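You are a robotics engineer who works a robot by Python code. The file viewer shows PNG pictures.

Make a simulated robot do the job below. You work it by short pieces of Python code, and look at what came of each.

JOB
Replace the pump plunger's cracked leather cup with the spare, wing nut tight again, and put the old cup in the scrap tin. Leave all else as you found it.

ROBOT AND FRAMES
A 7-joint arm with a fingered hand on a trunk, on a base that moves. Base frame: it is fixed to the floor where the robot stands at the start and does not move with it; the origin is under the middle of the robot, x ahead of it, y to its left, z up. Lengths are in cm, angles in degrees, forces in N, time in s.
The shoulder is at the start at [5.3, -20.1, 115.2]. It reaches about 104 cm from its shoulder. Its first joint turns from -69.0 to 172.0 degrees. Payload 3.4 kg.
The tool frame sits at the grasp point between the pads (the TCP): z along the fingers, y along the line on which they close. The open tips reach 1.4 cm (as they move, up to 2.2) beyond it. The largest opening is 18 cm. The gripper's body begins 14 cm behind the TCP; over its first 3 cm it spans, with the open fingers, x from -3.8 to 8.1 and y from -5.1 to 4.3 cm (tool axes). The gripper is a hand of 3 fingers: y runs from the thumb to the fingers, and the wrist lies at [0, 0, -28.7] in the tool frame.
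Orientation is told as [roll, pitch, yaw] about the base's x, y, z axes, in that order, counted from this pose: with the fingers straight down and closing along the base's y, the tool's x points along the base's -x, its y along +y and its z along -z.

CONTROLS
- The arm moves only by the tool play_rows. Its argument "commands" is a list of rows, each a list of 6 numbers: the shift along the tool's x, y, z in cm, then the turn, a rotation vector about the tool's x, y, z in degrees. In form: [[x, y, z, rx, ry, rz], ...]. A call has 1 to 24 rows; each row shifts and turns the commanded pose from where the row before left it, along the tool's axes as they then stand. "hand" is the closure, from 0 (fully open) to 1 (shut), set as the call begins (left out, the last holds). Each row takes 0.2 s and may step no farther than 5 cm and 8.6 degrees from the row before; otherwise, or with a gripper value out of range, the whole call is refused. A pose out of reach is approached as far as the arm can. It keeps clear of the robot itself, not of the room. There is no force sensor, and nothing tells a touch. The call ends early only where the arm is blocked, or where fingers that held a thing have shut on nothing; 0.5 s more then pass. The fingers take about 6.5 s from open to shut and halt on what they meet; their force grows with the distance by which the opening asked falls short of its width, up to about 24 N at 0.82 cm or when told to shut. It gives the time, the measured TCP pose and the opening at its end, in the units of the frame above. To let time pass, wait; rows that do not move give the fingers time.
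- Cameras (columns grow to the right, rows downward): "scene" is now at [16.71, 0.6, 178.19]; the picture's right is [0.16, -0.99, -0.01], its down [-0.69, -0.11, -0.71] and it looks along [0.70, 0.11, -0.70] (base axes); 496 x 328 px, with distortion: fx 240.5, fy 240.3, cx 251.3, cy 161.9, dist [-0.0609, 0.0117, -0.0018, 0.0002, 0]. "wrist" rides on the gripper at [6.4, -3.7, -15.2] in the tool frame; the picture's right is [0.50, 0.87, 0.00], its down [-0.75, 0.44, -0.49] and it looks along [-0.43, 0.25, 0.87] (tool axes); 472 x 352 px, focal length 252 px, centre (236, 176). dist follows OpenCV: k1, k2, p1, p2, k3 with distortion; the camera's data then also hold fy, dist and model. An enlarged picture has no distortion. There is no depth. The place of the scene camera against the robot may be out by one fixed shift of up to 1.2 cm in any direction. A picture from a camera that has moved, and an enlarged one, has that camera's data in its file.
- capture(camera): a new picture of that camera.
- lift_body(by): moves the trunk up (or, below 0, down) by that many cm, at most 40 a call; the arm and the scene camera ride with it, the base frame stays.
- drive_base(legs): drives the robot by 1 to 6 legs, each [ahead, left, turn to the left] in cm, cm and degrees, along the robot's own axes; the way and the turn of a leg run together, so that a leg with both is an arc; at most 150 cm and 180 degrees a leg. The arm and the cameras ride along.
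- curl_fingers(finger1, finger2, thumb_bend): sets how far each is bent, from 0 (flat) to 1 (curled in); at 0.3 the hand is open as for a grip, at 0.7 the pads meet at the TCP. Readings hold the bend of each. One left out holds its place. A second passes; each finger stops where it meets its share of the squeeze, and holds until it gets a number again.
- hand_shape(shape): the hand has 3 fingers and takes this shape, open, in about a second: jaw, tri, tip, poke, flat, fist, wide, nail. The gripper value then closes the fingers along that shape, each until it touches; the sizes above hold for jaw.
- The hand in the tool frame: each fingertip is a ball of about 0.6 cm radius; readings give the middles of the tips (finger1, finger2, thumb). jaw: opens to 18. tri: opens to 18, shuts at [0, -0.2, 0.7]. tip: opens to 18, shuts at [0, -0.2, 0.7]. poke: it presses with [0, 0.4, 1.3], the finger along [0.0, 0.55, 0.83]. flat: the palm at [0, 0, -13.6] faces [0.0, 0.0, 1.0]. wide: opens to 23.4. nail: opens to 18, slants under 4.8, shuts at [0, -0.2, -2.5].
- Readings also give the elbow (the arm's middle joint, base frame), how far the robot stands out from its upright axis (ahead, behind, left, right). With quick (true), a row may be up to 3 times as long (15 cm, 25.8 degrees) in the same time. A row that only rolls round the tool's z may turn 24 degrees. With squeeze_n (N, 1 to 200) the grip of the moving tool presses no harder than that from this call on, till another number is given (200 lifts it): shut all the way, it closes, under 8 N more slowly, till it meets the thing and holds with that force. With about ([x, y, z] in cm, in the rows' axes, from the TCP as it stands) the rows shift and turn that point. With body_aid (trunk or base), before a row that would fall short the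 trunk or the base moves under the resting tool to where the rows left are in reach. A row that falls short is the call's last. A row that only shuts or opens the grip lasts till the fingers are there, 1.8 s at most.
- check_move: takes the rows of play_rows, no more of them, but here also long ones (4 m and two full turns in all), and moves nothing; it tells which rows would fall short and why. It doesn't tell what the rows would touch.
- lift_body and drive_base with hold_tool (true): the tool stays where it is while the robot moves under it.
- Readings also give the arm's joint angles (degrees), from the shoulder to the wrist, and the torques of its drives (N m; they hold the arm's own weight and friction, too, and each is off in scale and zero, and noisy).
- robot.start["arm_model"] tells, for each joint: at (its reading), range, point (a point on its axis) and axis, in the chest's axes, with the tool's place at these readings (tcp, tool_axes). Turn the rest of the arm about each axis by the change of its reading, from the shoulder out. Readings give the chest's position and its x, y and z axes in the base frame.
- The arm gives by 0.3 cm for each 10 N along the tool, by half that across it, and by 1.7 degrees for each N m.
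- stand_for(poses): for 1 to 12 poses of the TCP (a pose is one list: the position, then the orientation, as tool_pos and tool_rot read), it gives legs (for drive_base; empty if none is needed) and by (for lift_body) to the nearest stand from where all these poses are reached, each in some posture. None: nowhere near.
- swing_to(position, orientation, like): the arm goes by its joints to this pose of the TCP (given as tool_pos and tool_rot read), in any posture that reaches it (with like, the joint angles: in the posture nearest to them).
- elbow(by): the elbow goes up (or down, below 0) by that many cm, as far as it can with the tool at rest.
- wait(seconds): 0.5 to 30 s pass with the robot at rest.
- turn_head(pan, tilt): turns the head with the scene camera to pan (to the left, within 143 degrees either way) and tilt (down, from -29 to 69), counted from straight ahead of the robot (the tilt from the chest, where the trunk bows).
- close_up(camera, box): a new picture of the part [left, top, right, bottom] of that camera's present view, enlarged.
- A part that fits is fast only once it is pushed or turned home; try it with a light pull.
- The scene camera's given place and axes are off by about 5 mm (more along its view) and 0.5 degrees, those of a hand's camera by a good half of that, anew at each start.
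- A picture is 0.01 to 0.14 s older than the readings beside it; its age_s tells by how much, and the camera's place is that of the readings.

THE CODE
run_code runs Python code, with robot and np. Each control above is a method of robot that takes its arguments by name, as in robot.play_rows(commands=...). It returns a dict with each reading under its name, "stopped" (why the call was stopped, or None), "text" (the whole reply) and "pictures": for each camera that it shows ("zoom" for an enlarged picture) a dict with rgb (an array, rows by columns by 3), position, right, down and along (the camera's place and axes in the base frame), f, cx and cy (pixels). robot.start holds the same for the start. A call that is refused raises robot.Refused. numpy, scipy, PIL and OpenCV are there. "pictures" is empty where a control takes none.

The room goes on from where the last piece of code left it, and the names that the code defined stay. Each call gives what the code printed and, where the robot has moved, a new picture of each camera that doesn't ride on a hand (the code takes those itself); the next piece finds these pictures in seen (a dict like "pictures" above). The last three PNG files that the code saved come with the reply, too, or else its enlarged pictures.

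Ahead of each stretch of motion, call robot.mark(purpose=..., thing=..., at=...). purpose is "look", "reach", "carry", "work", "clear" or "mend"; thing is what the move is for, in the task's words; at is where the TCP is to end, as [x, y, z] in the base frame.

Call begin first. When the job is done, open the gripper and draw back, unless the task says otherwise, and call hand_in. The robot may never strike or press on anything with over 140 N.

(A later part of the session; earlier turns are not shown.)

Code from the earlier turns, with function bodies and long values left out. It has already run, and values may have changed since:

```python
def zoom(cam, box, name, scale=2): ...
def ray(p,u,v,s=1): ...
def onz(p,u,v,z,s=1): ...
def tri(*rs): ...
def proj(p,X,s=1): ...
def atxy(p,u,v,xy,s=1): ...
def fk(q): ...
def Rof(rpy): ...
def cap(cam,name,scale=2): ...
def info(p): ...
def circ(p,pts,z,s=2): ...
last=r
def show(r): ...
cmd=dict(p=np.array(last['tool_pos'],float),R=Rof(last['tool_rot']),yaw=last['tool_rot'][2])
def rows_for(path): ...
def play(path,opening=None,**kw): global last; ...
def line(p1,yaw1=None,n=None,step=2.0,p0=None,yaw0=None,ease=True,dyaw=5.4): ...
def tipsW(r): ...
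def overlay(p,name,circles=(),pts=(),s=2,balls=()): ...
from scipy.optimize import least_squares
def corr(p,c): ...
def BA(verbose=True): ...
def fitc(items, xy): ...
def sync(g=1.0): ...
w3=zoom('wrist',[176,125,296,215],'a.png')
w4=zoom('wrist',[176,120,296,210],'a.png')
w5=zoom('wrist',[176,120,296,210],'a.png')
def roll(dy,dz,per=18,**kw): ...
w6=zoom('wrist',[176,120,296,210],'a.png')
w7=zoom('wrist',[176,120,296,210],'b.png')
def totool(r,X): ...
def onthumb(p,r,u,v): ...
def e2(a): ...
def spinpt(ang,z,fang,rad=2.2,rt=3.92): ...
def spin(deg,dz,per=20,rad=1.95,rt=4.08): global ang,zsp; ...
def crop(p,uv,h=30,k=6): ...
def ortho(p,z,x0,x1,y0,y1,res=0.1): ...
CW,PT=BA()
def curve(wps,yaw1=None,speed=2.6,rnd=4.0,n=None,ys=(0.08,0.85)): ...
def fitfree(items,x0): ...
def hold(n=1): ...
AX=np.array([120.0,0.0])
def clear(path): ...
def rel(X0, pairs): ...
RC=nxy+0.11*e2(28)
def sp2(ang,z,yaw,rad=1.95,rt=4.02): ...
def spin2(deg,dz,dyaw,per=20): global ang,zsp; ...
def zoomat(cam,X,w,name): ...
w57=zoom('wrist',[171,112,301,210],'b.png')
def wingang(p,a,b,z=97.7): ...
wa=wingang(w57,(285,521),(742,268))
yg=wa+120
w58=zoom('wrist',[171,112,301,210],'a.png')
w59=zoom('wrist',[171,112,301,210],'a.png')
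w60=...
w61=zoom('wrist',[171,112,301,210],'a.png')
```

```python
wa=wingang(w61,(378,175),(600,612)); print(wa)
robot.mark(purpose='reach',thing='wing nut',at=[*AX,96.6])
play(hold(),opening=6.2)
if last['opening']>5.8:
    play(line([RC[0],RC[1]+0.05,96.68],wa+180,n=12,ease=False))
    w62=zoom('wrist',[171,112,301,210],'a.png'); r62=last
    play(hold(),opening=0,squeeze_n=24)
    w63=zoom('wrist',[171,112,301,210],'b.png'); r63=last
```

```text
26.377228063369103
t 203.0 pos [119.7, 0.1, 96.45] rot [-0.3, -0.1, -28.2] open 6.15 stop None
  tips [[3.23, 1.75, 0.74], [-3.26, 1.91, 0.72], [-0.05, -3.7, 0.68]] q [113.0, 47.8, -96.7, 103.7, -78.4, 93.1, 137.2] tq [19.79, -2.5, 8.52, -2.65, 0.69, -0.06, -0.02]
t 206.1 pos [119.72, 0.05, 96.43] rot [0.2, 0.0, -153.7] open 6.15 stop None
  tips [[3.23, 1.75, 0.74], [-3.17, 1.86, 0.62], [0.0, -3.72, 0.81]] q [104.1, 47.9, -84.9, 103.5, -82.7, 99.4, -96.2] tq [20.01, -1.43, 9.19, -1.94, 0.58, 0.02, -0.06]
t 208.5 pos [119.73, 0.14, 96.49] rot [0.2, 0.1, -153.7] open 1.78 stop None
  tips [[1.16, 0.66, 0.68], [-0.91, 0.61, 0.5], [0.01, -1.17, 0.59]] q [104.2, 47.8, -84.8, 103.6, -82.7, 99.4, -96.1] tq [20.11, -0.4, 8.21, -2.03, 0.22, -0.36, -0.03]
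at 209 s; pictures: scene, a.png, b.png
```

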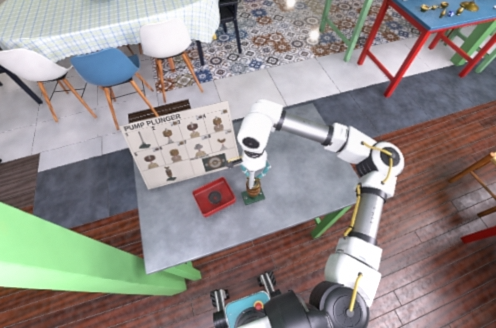

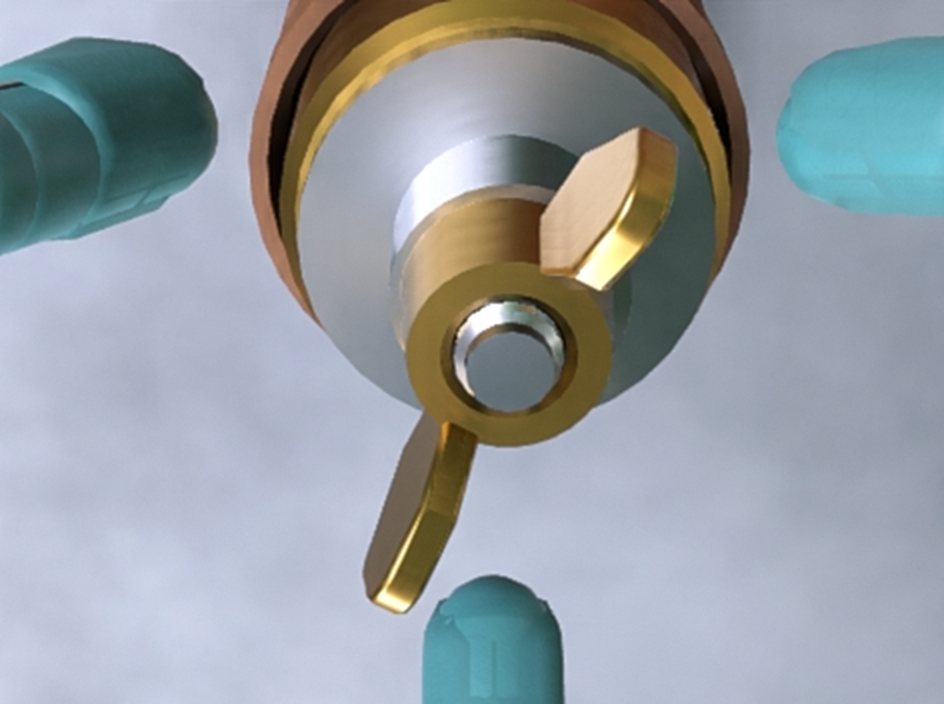

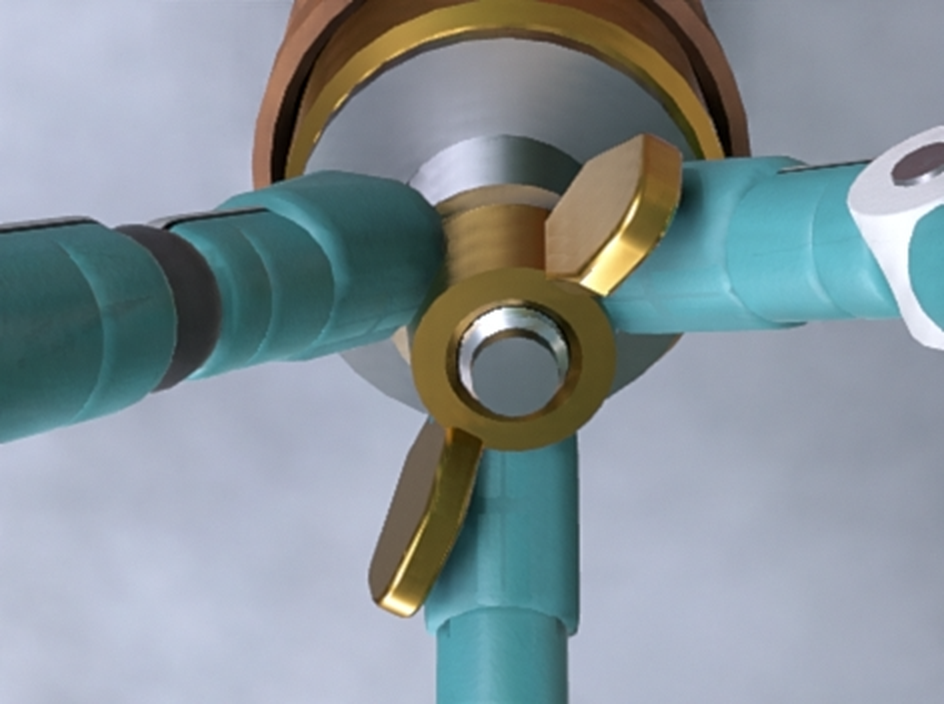

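```python
robot.mark(purpose='work',thing='wing nut',at=[*AX,96.5])
play(line(cmd['p']+[0.12,-0.05,-0.02],cmd['yaw']-125,n=12,ease=False))
w64=zoom('wrist',[171,112,301,210],'a.png'); r64=last
if abs(last['joint torques'][6])<0.3:
    roll(-27,0,per=5.5)
    w65=zoom('wrist',[171,112,301,210],'b.png'); r65=last
s65=zoom('scene',[228,165,282,201],'c.png')
```

```text
t 211.6 pos [119.97, -0.19, 96.55] rot [0.2, -0.1, 81.0] open 1.87 stop None
  tips [[0.75, 0.93, 0.59], [-1.4, 0.57, 0.55], [0.01, -1.17, 0.59]] q [108.9, 47.7, -90.9, 102.8, -80.2, 96.6, 28.3] tq [18.24, -5.26, 9.1, -0.47, 1.94, -0.82, 0.12]
t 213.2 pos [119.95, -0.27, 96.67] rot [-0.1, 0.2, 54.1] open 1.93 stop None
  tips [[1.04, 0.48, 0.51], [-1.08, 0.97, 0.5], [0.03, -1.11, 0.65]] q [110.4, 47.6, -93.0, 103.2, -79.8, 95.4, 55.3] tq [19.76, -3.92, 9.06, -2.13, 1.14, -0.87, 0.16]
at 213 s; pictures: scene, a.png, b.png, c.png
```

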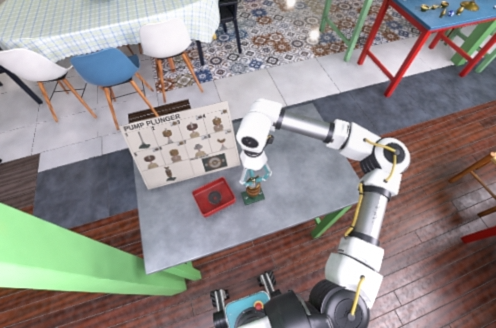

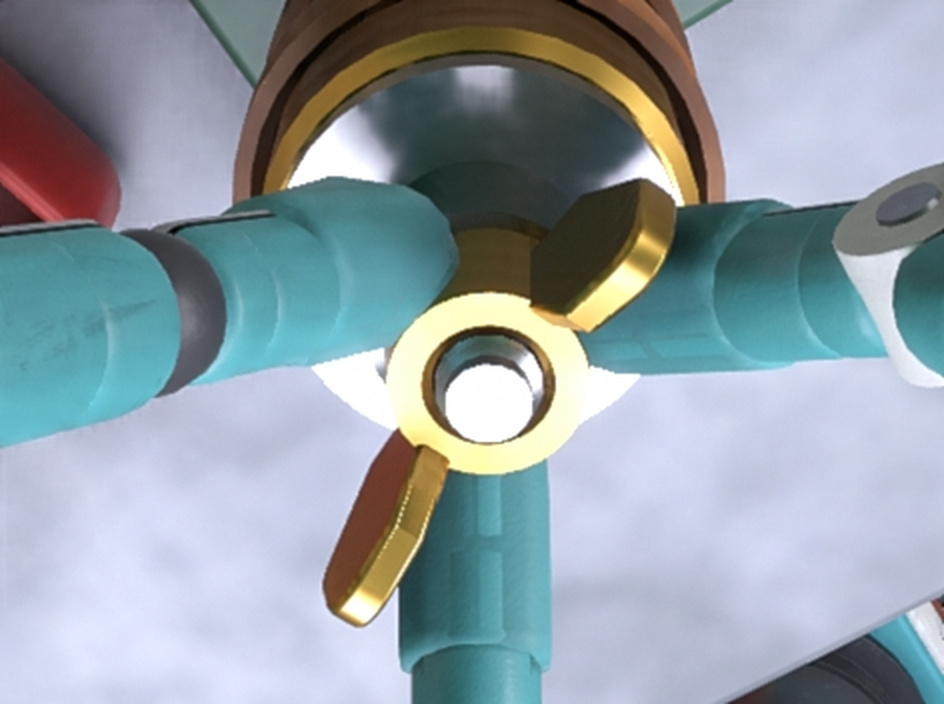

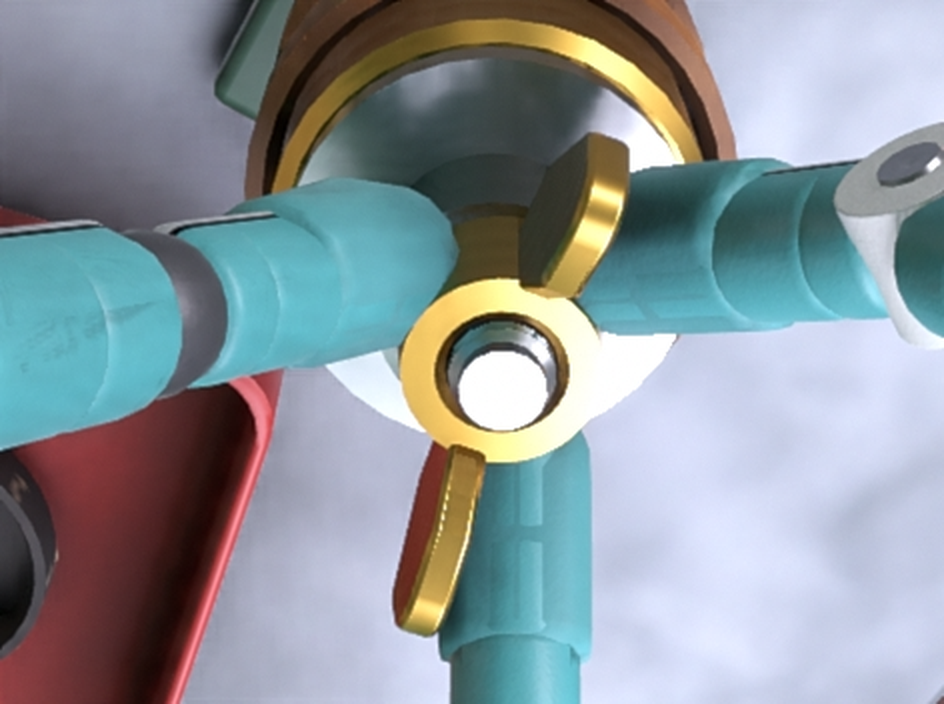

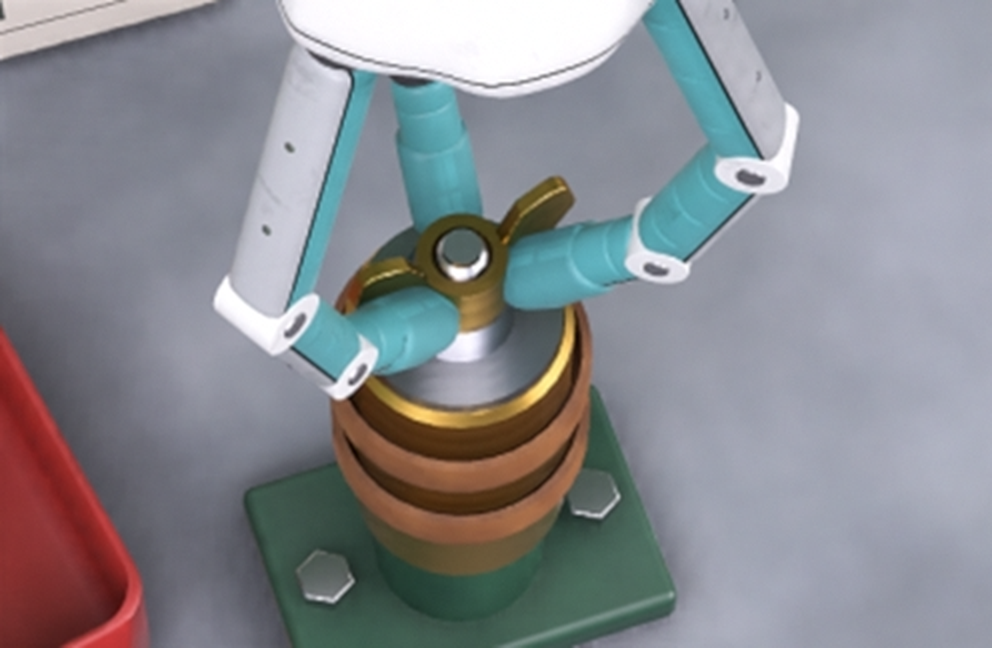

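```python
print(wingang(w64,(658,215),(355,612)),wingang(w65,(609,168),(420,620)),wingang(w63,(662,170),(400,602)))
roll(-16,0,per=4)
w66=zoom('wrist',[171,112,301,210],'a.png'); r66=last
s66=zoom('scene',[228,165,282,201],'c.png')
```

```text
77.47748980849293 64.1636848089805 28.686331160592403
t 214.8 pos [120.03, -0.26, 96.57] rot [-0.2, 0.3, 37.9] open 1.86 stop None
  tips [[1.04, 0.64, 0.57], [-1.26, 0.86, 0.64], [0.03, -1.11, 0.65]] q [110.6, 47.8, -93.3, 103.2, -79.6, 95.2, 71.3] tq [18.21, -3.61, 8.5, -1.49, 0.86, -1.04, 0.11]
at 215 s; pictures: scene, a.png, c.png
```

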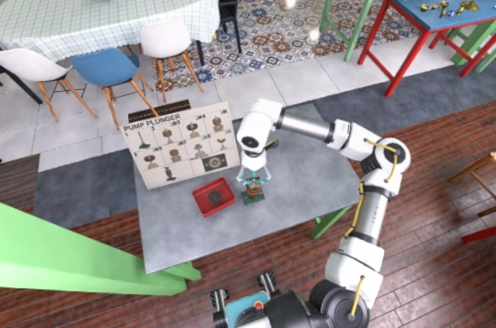

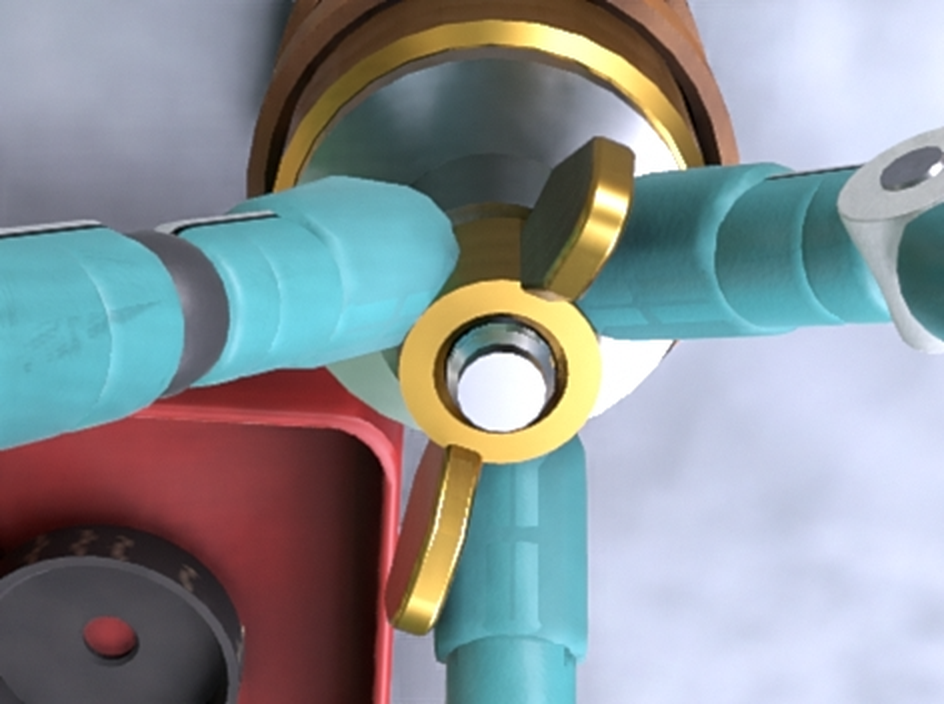

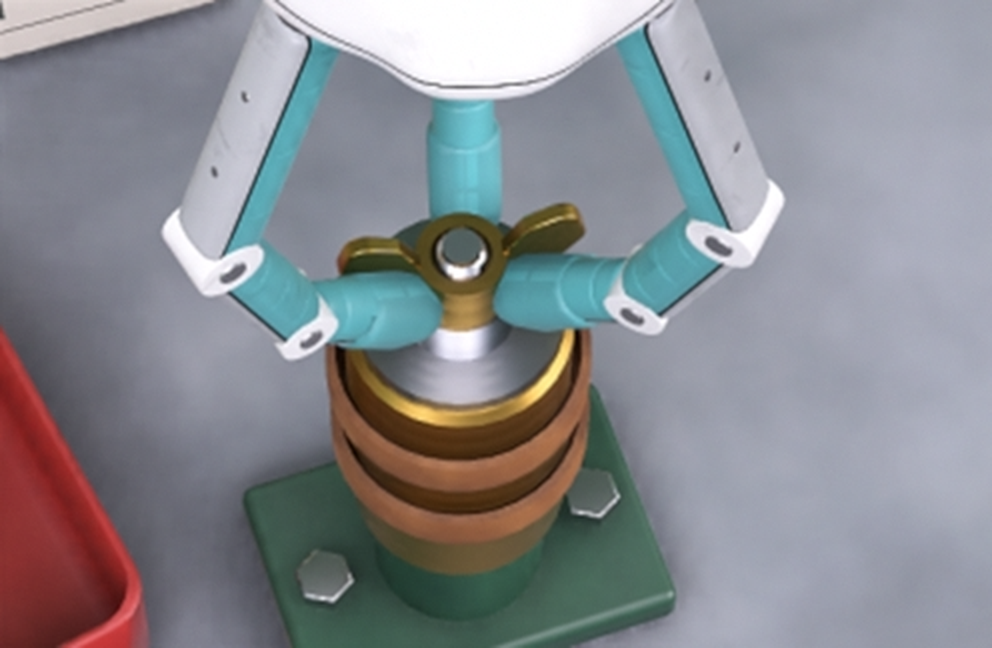

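```python
roll(-30,0,per=6)
w67=zoom('wrist',[171,112,301,210],'a.png'); r67=last
s67=zoom('scene',[228,165,282,201],'c.png')
```

```text
t 216.5 pos [119.89, -0.18, 96.55] rot [-0.2, 0.2, 8.2] open 1.9 stop None
  tips [[1.0, 0.69, 0.67], [-1.12, 0.79, 0.5], [0.03, -1.11, 0.65]] q [111.1, 47.7, -93.9, 103.3, -79.3, 94.9, 101.1] tq [20.01, -2.58, 9.01, -2.11, 0.58, -1.21, 0.19]
at 216 s; pictures: scene, a.png, c.png
```

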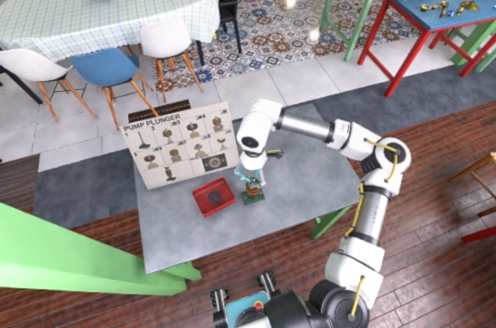

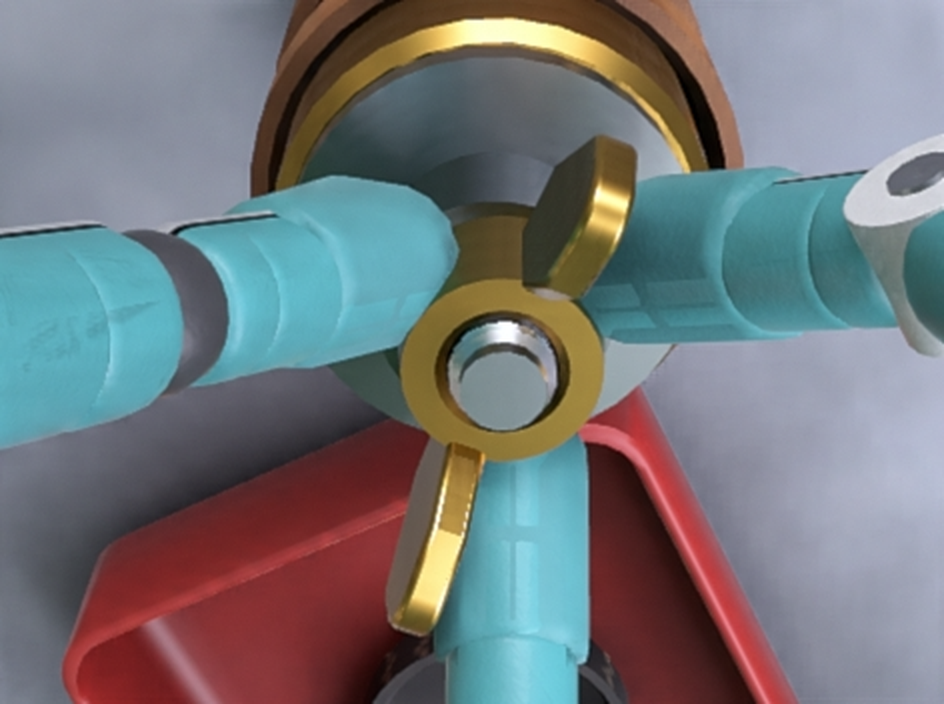

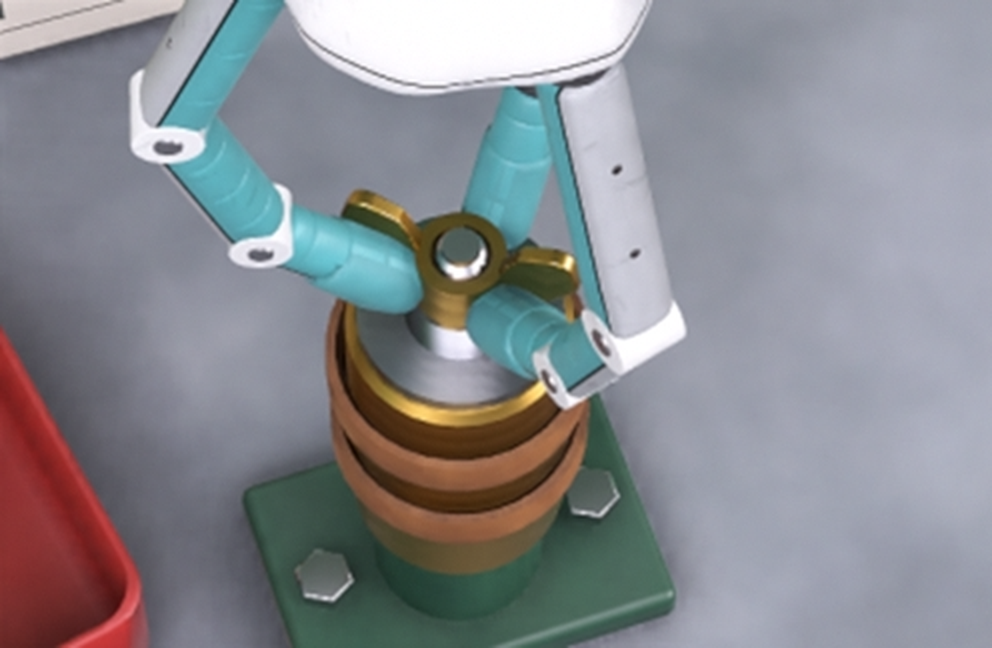

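```python
from scipy.ndimage import map_coordinates, gaussian_filter
from scipy.optimize import minimize
def edgefit(p,z,uv0,r0,win=0.05):
    pc=corr(p,CW); img=p['rgb'].astype(float); c=onz(pc,*uv0,z,2)[:2]; r=r0
    for it in range(3):
        P=[];Wt=[]
        for a in range(0,360,4):
            rs=np.linspace(r-win,r+win,41); X=np.c_[c+rs[:,None]*e2(a),np.full(41,z)]; uv=proj(pc,X)
            pr=np.stack([map_coordinates(img[...,k],[uv[:,1],uv[:,0]],order=1) for k in range(3)],1)
            g=np.linalg.norm(gaussian_filter(pr,(3,0),order=(1,0),mode='nearest'),axis=1); k=g.argmax()
            if 2<k<38: P.append(c+rs[k]*e2(a));Wt.append(min(g[k],3))
        P=np.array(P);Wt=np.array(Wt)
        s=least_squares(lambda x:(np.linalg.norm(P-x[:2],axis=1)-x[2])*Wt/3,[*c,r],loss='cauchy',f_scale=0.004); c=s.x[:2];r=s.x[2]
    return c,r
def depth(p,rod_uv,hub_uv):
    c1,r1=edgefit(p,96.86,rod_uv,0.40,0.04); c2,r2=edgefit(p,96.5,hub_uv,0.93)
    o=corr(p,CW)['position']; d=(c2-o[:2])/(96.5-o[2]); t=(c1-c2)@d/(d@d); lat=np.cross(np.r_[d/np.linalg.norm(d),0],np.r_[c1-c2,0])[2]
    return round(96.86-96.5-t,3),round(lat,3),round(r1,3),round(r2,3)
for n,p,a,b in [('w3 0',w3,(497,283),(497,262)),('w4 0',w4,(508,335),(508,313)),('w5 65',w5,(519,327),(519,308)),('w6 183',w6,(519,329),(519,311)),('w7 333',w7,(518,323),(519,311)),('w57 0',w57,(495,362),(494,350)),('w58 -3',w58,(508,378),(508,368)),('w59 -185',w59,(484,392),(483,377)),('w60 -229',w60,(498,382),(497,366)),('w61 -274',w61,(499,385),(499,367)),('w62 -274',w62,(510,372),(509,354)),('w64 -405',w64,(490,403),(488,383)),('w65 -418',w65,(502,390),(501,370)),('w66 -435',w66,(502,391),(501,371)),('w67 -465',w67,(503,391),(502,370))]:
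    print(n,[float(v) for v in depth(p,a,b)])
zoom('wrist',[211,132,271,177],'a.png');
```

```text
w3 0 [0.406, 0.002, 0.411, 0.964]
w4 0 [0.406, 0.004, 0.412, 0.968]
w5 65 [0.373, -0.001, 0.409, 0.966]
w6 183 [0.318, -0.002, 0.414, 0.974]
w7 333 [0.256, 0.003, 0.411, 0.972]
w57 0 [0.212, -0.001, 0.413, 0.98]
w58 -3 [0.209, 0.001, 0.413, 0.982]
w59 -185 [0.284, 0.001, 0.417, 0.984]
w60 -229 [0.297, -0.001, 0.412, 0.978]
w61 -274 [0.325, -0.002, 0.413, 0.973]
w62 -274 [0.322, -0.002, 0.412, 0.971]
w64 -405 [0.372, -0.001, 0.416, 0.977]
w65 -418 [0.383, 0.003, 0.419, 0.978]
w66 -435 [0.389, 0.001, 0.413, 0.969]
w67 -465 [0.405, -0.002, 0.412, 0.969]
at 216 s; pictures: a.png
```

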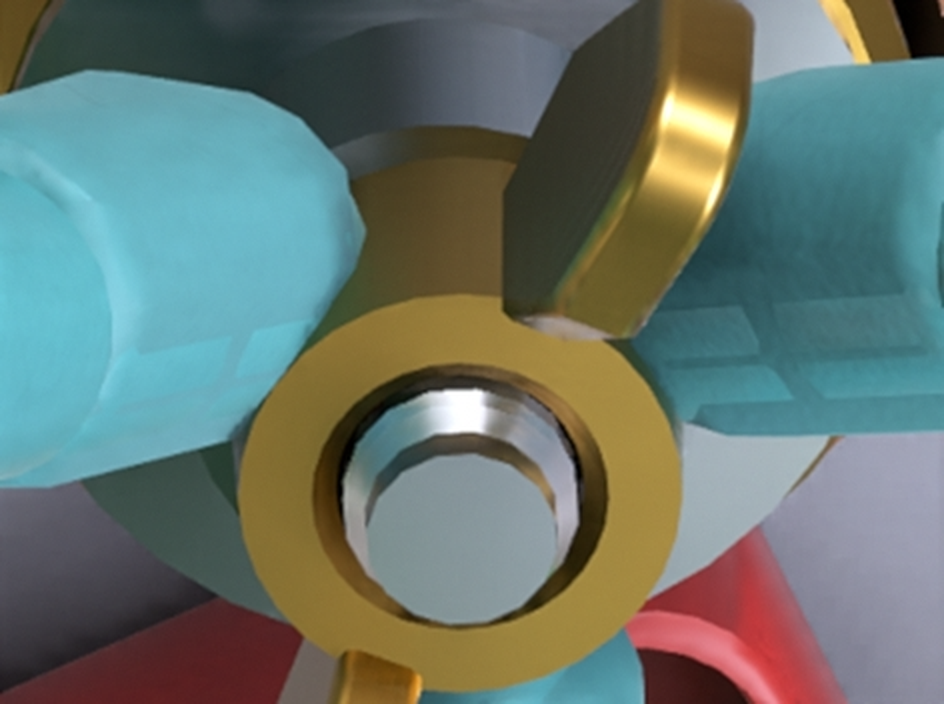

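```python
roll(-20,0,per=4)
w68=zoom('wrist',[171,112,301,210],'a.png'); r68=last
s68=zoom('scene',[228,165,282,201],'c.png')
```

```text
t 218.2 pos [119.84, -0.04, 96.55] rot [0.0, 0.0, -11.6] open 1.88 stop None
  tips [[1.0, 0.69, 0.67], [-1.1, 0.91, 0.59], [-0.01, -1.21, 0.56]] q [112.3, 47.7, -95.5, 103.3, -78.4, 93.9, 120.7] tq [20.03, -3.33, 11.05, -3.37, 0.58, -1.97, 0.36]
at 218 s; pictures: scene, a.png, c.png
```

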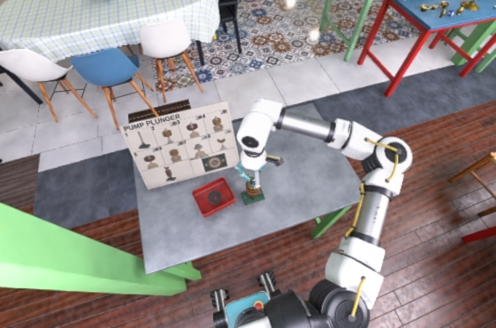

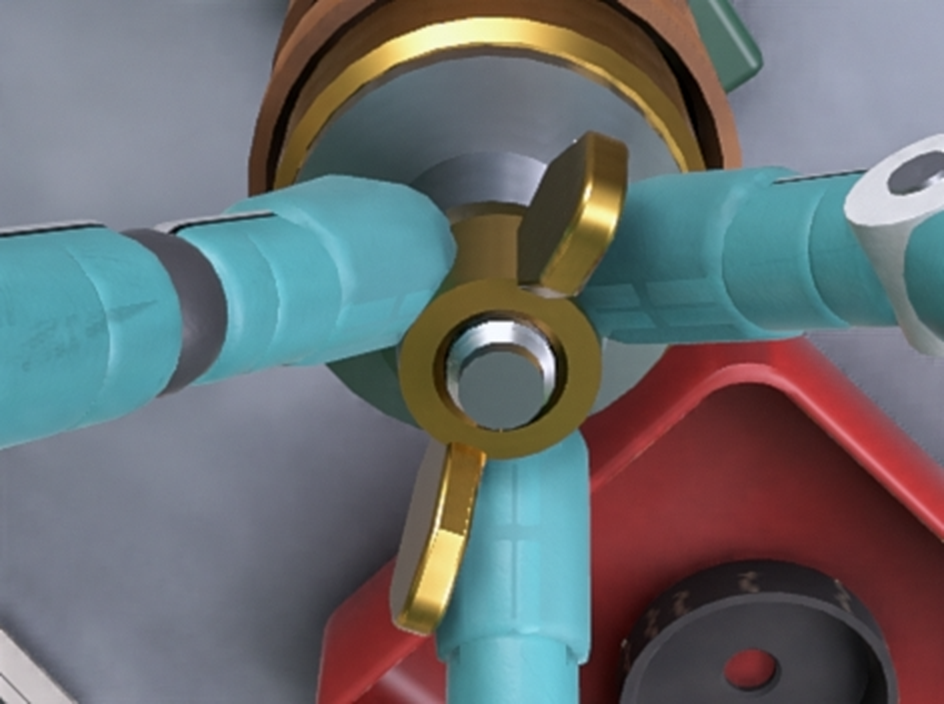

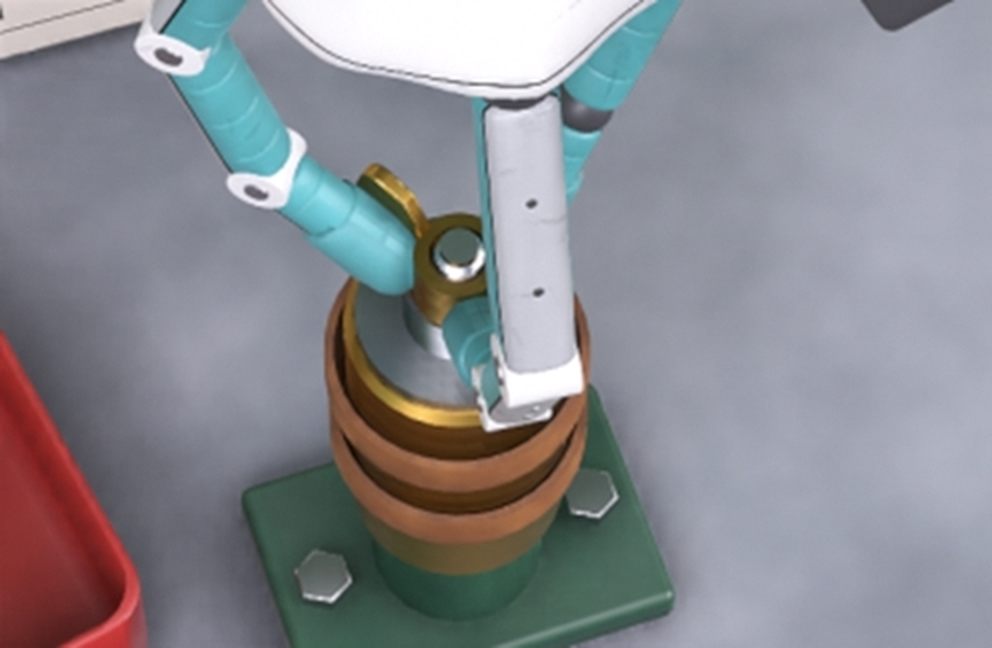

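```python
print(depth(w68,(501,390),(500,369)))
roll(-9,0,per=3)
w69=zoom('wrist',[171,112,301,210],'a.png'); r69=last
print(depth(w69,(501,390),(500,369)))
```

```text
(np.float64(0.419), np.float64(-0.004), np.float64(0.412), np.float64(0.971))
t 219.5 pos [119.85, -0.03, 96.54] rot [0.1, 0.3, -20.5] open 1.84 stop None
  tips [[1.09, 0.78, 0.64], [-1.13, 0.96, 0.56], [-0.03, -1.03, 0.63]] q [112.4, 47.8, -95.7, 103.3, -78.3, 93.8, 129.5] tq [20.23, -2.88, 9.69, -2.94, 0.57, -1.12, 0.43]
(np.float64(0.413), np.float64(-0.007), np.float64(0.41), np.float64(0.961))
at 219 s; pictures: scene, a.png
```

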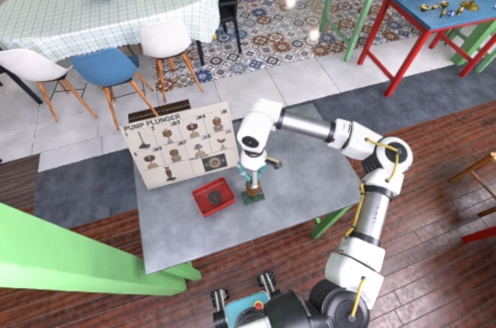

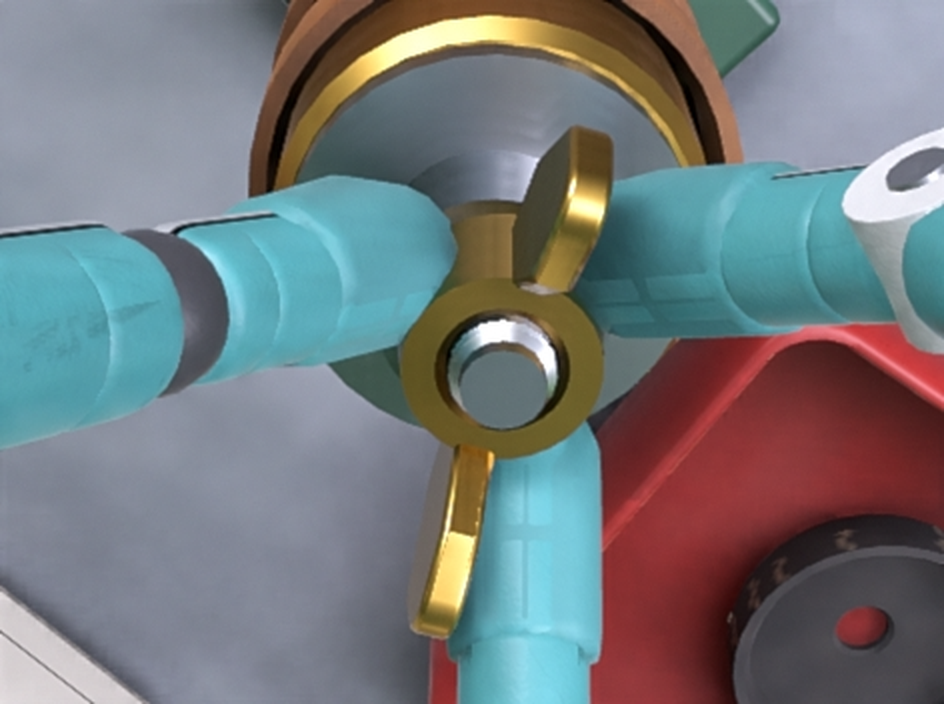

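```python
robot.mark(purpose='clear',thing='wing nut',at=[105,-9,105])
play(hold(),opening=6.5)
w70=zoom('wrist',[171,112,301,210],'a.png'); r70=last
p0=cmd['p'].copy()
path=curve([[*p0[:2],104.5],[105,-9,105]],rnd=[3],speed=3)
c=robot.check_move(commands=rows_for(path))['text'];print(c)
if c.startswith('every') and last['opening']>6:
    play(path,opening=12)
    s70=zoom('scene',[228,165,282,201],'b.png'); s71=zoom('scene',[110,90,340,242],'c.png')
```

```text
t 220.9 pos [120.07, -0.08, 96.46] rot [0.0, 0.2, -20.7] open 6.33 stop None
  tips [[3.23, 1.88, 0.82], [-3.23, 1.89, 0.74], [0.02, -3.86, 0.82]] q [112.4, 47.7, -95.7, 103.2, -78.4, 93.7, 129.7] tq [20.03, -1.68, 8.8, -2.6, 0.73, -0.02, 0.05]
every row is in reach
fingertips at the last pose, as now bent (base frame): [[102.6, -6.1, 104.0], [108.8, -8.4, 104.0], [103.6, -12.6, 104.0]]
t 223.9 pos [105.1, -9.03, 104.69] rot [0.1, 0.2, -20.7] open 12.09 stop None
  tips [[5.71, 3.3, 0.78], [-5.7, 3.26, 0.79], [-0.08, -6.6, 0.83]] q [120.2, 70.6, -90.0, 107.8, -75.3, 108.9, 114.0] tq [13.94, -5.65, 8.33, -3.01, 0.38, -0.01, -0.01]
at 224 s; pictures: scene, a.png, b.png, c.png
```

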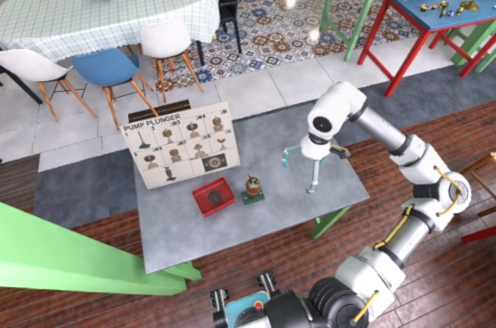

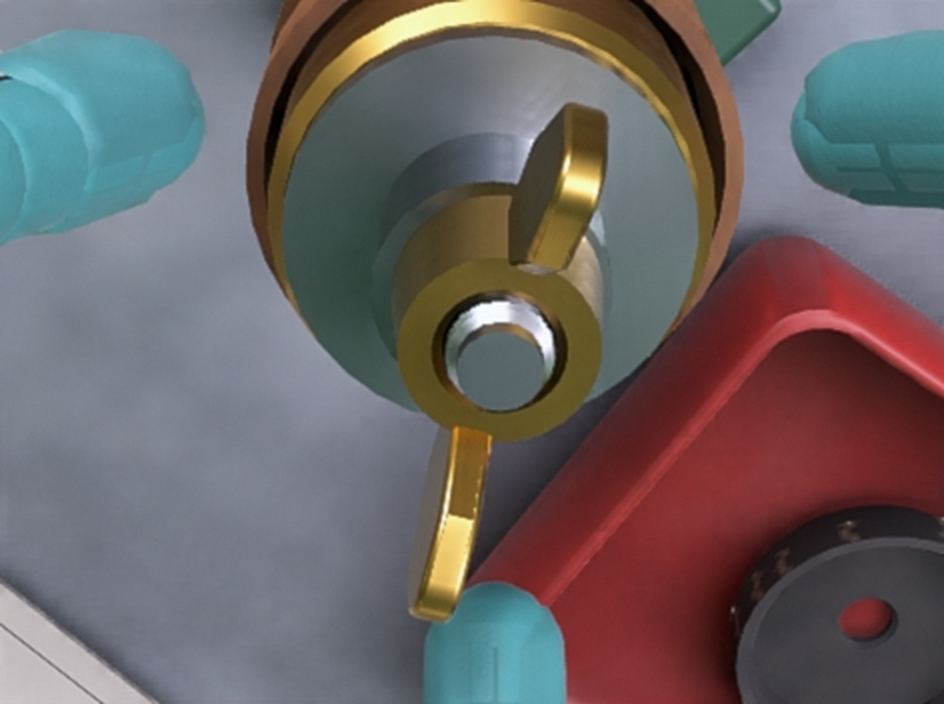

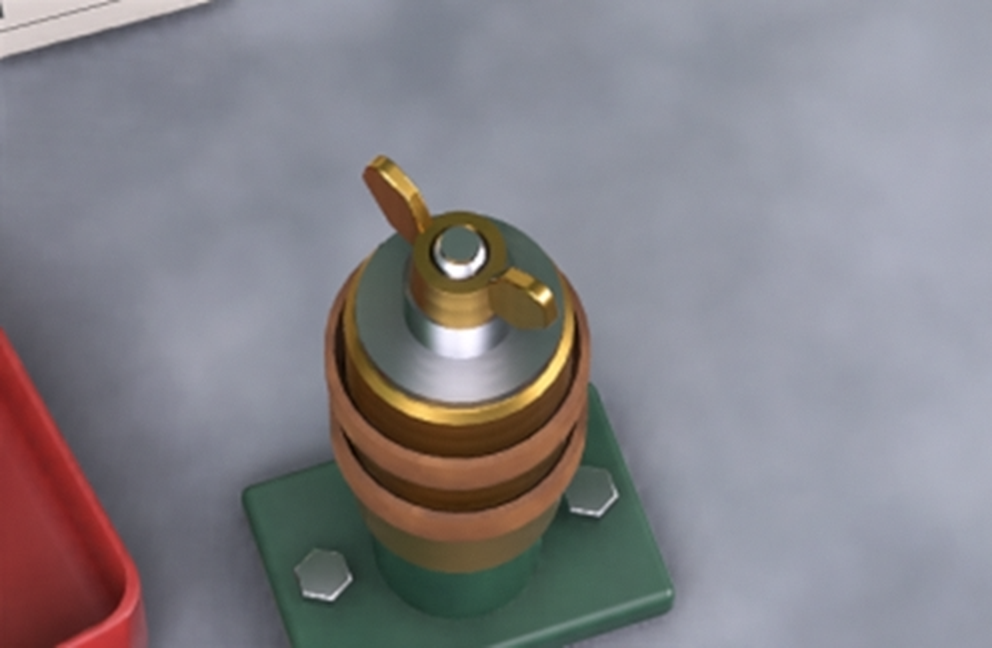

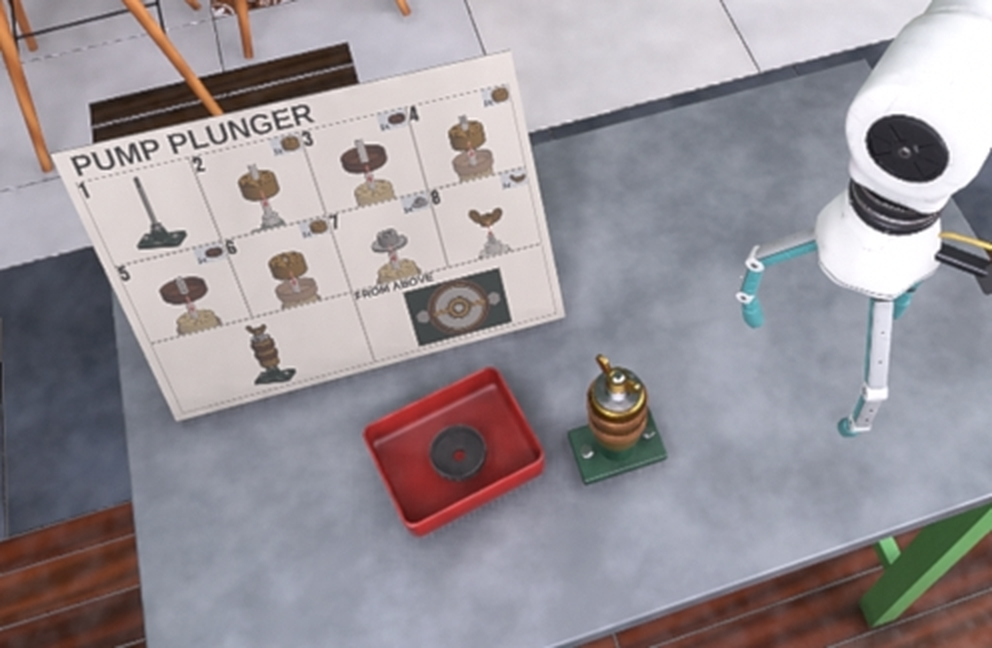

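Request:
hand_in()

```text
Handed in.
```

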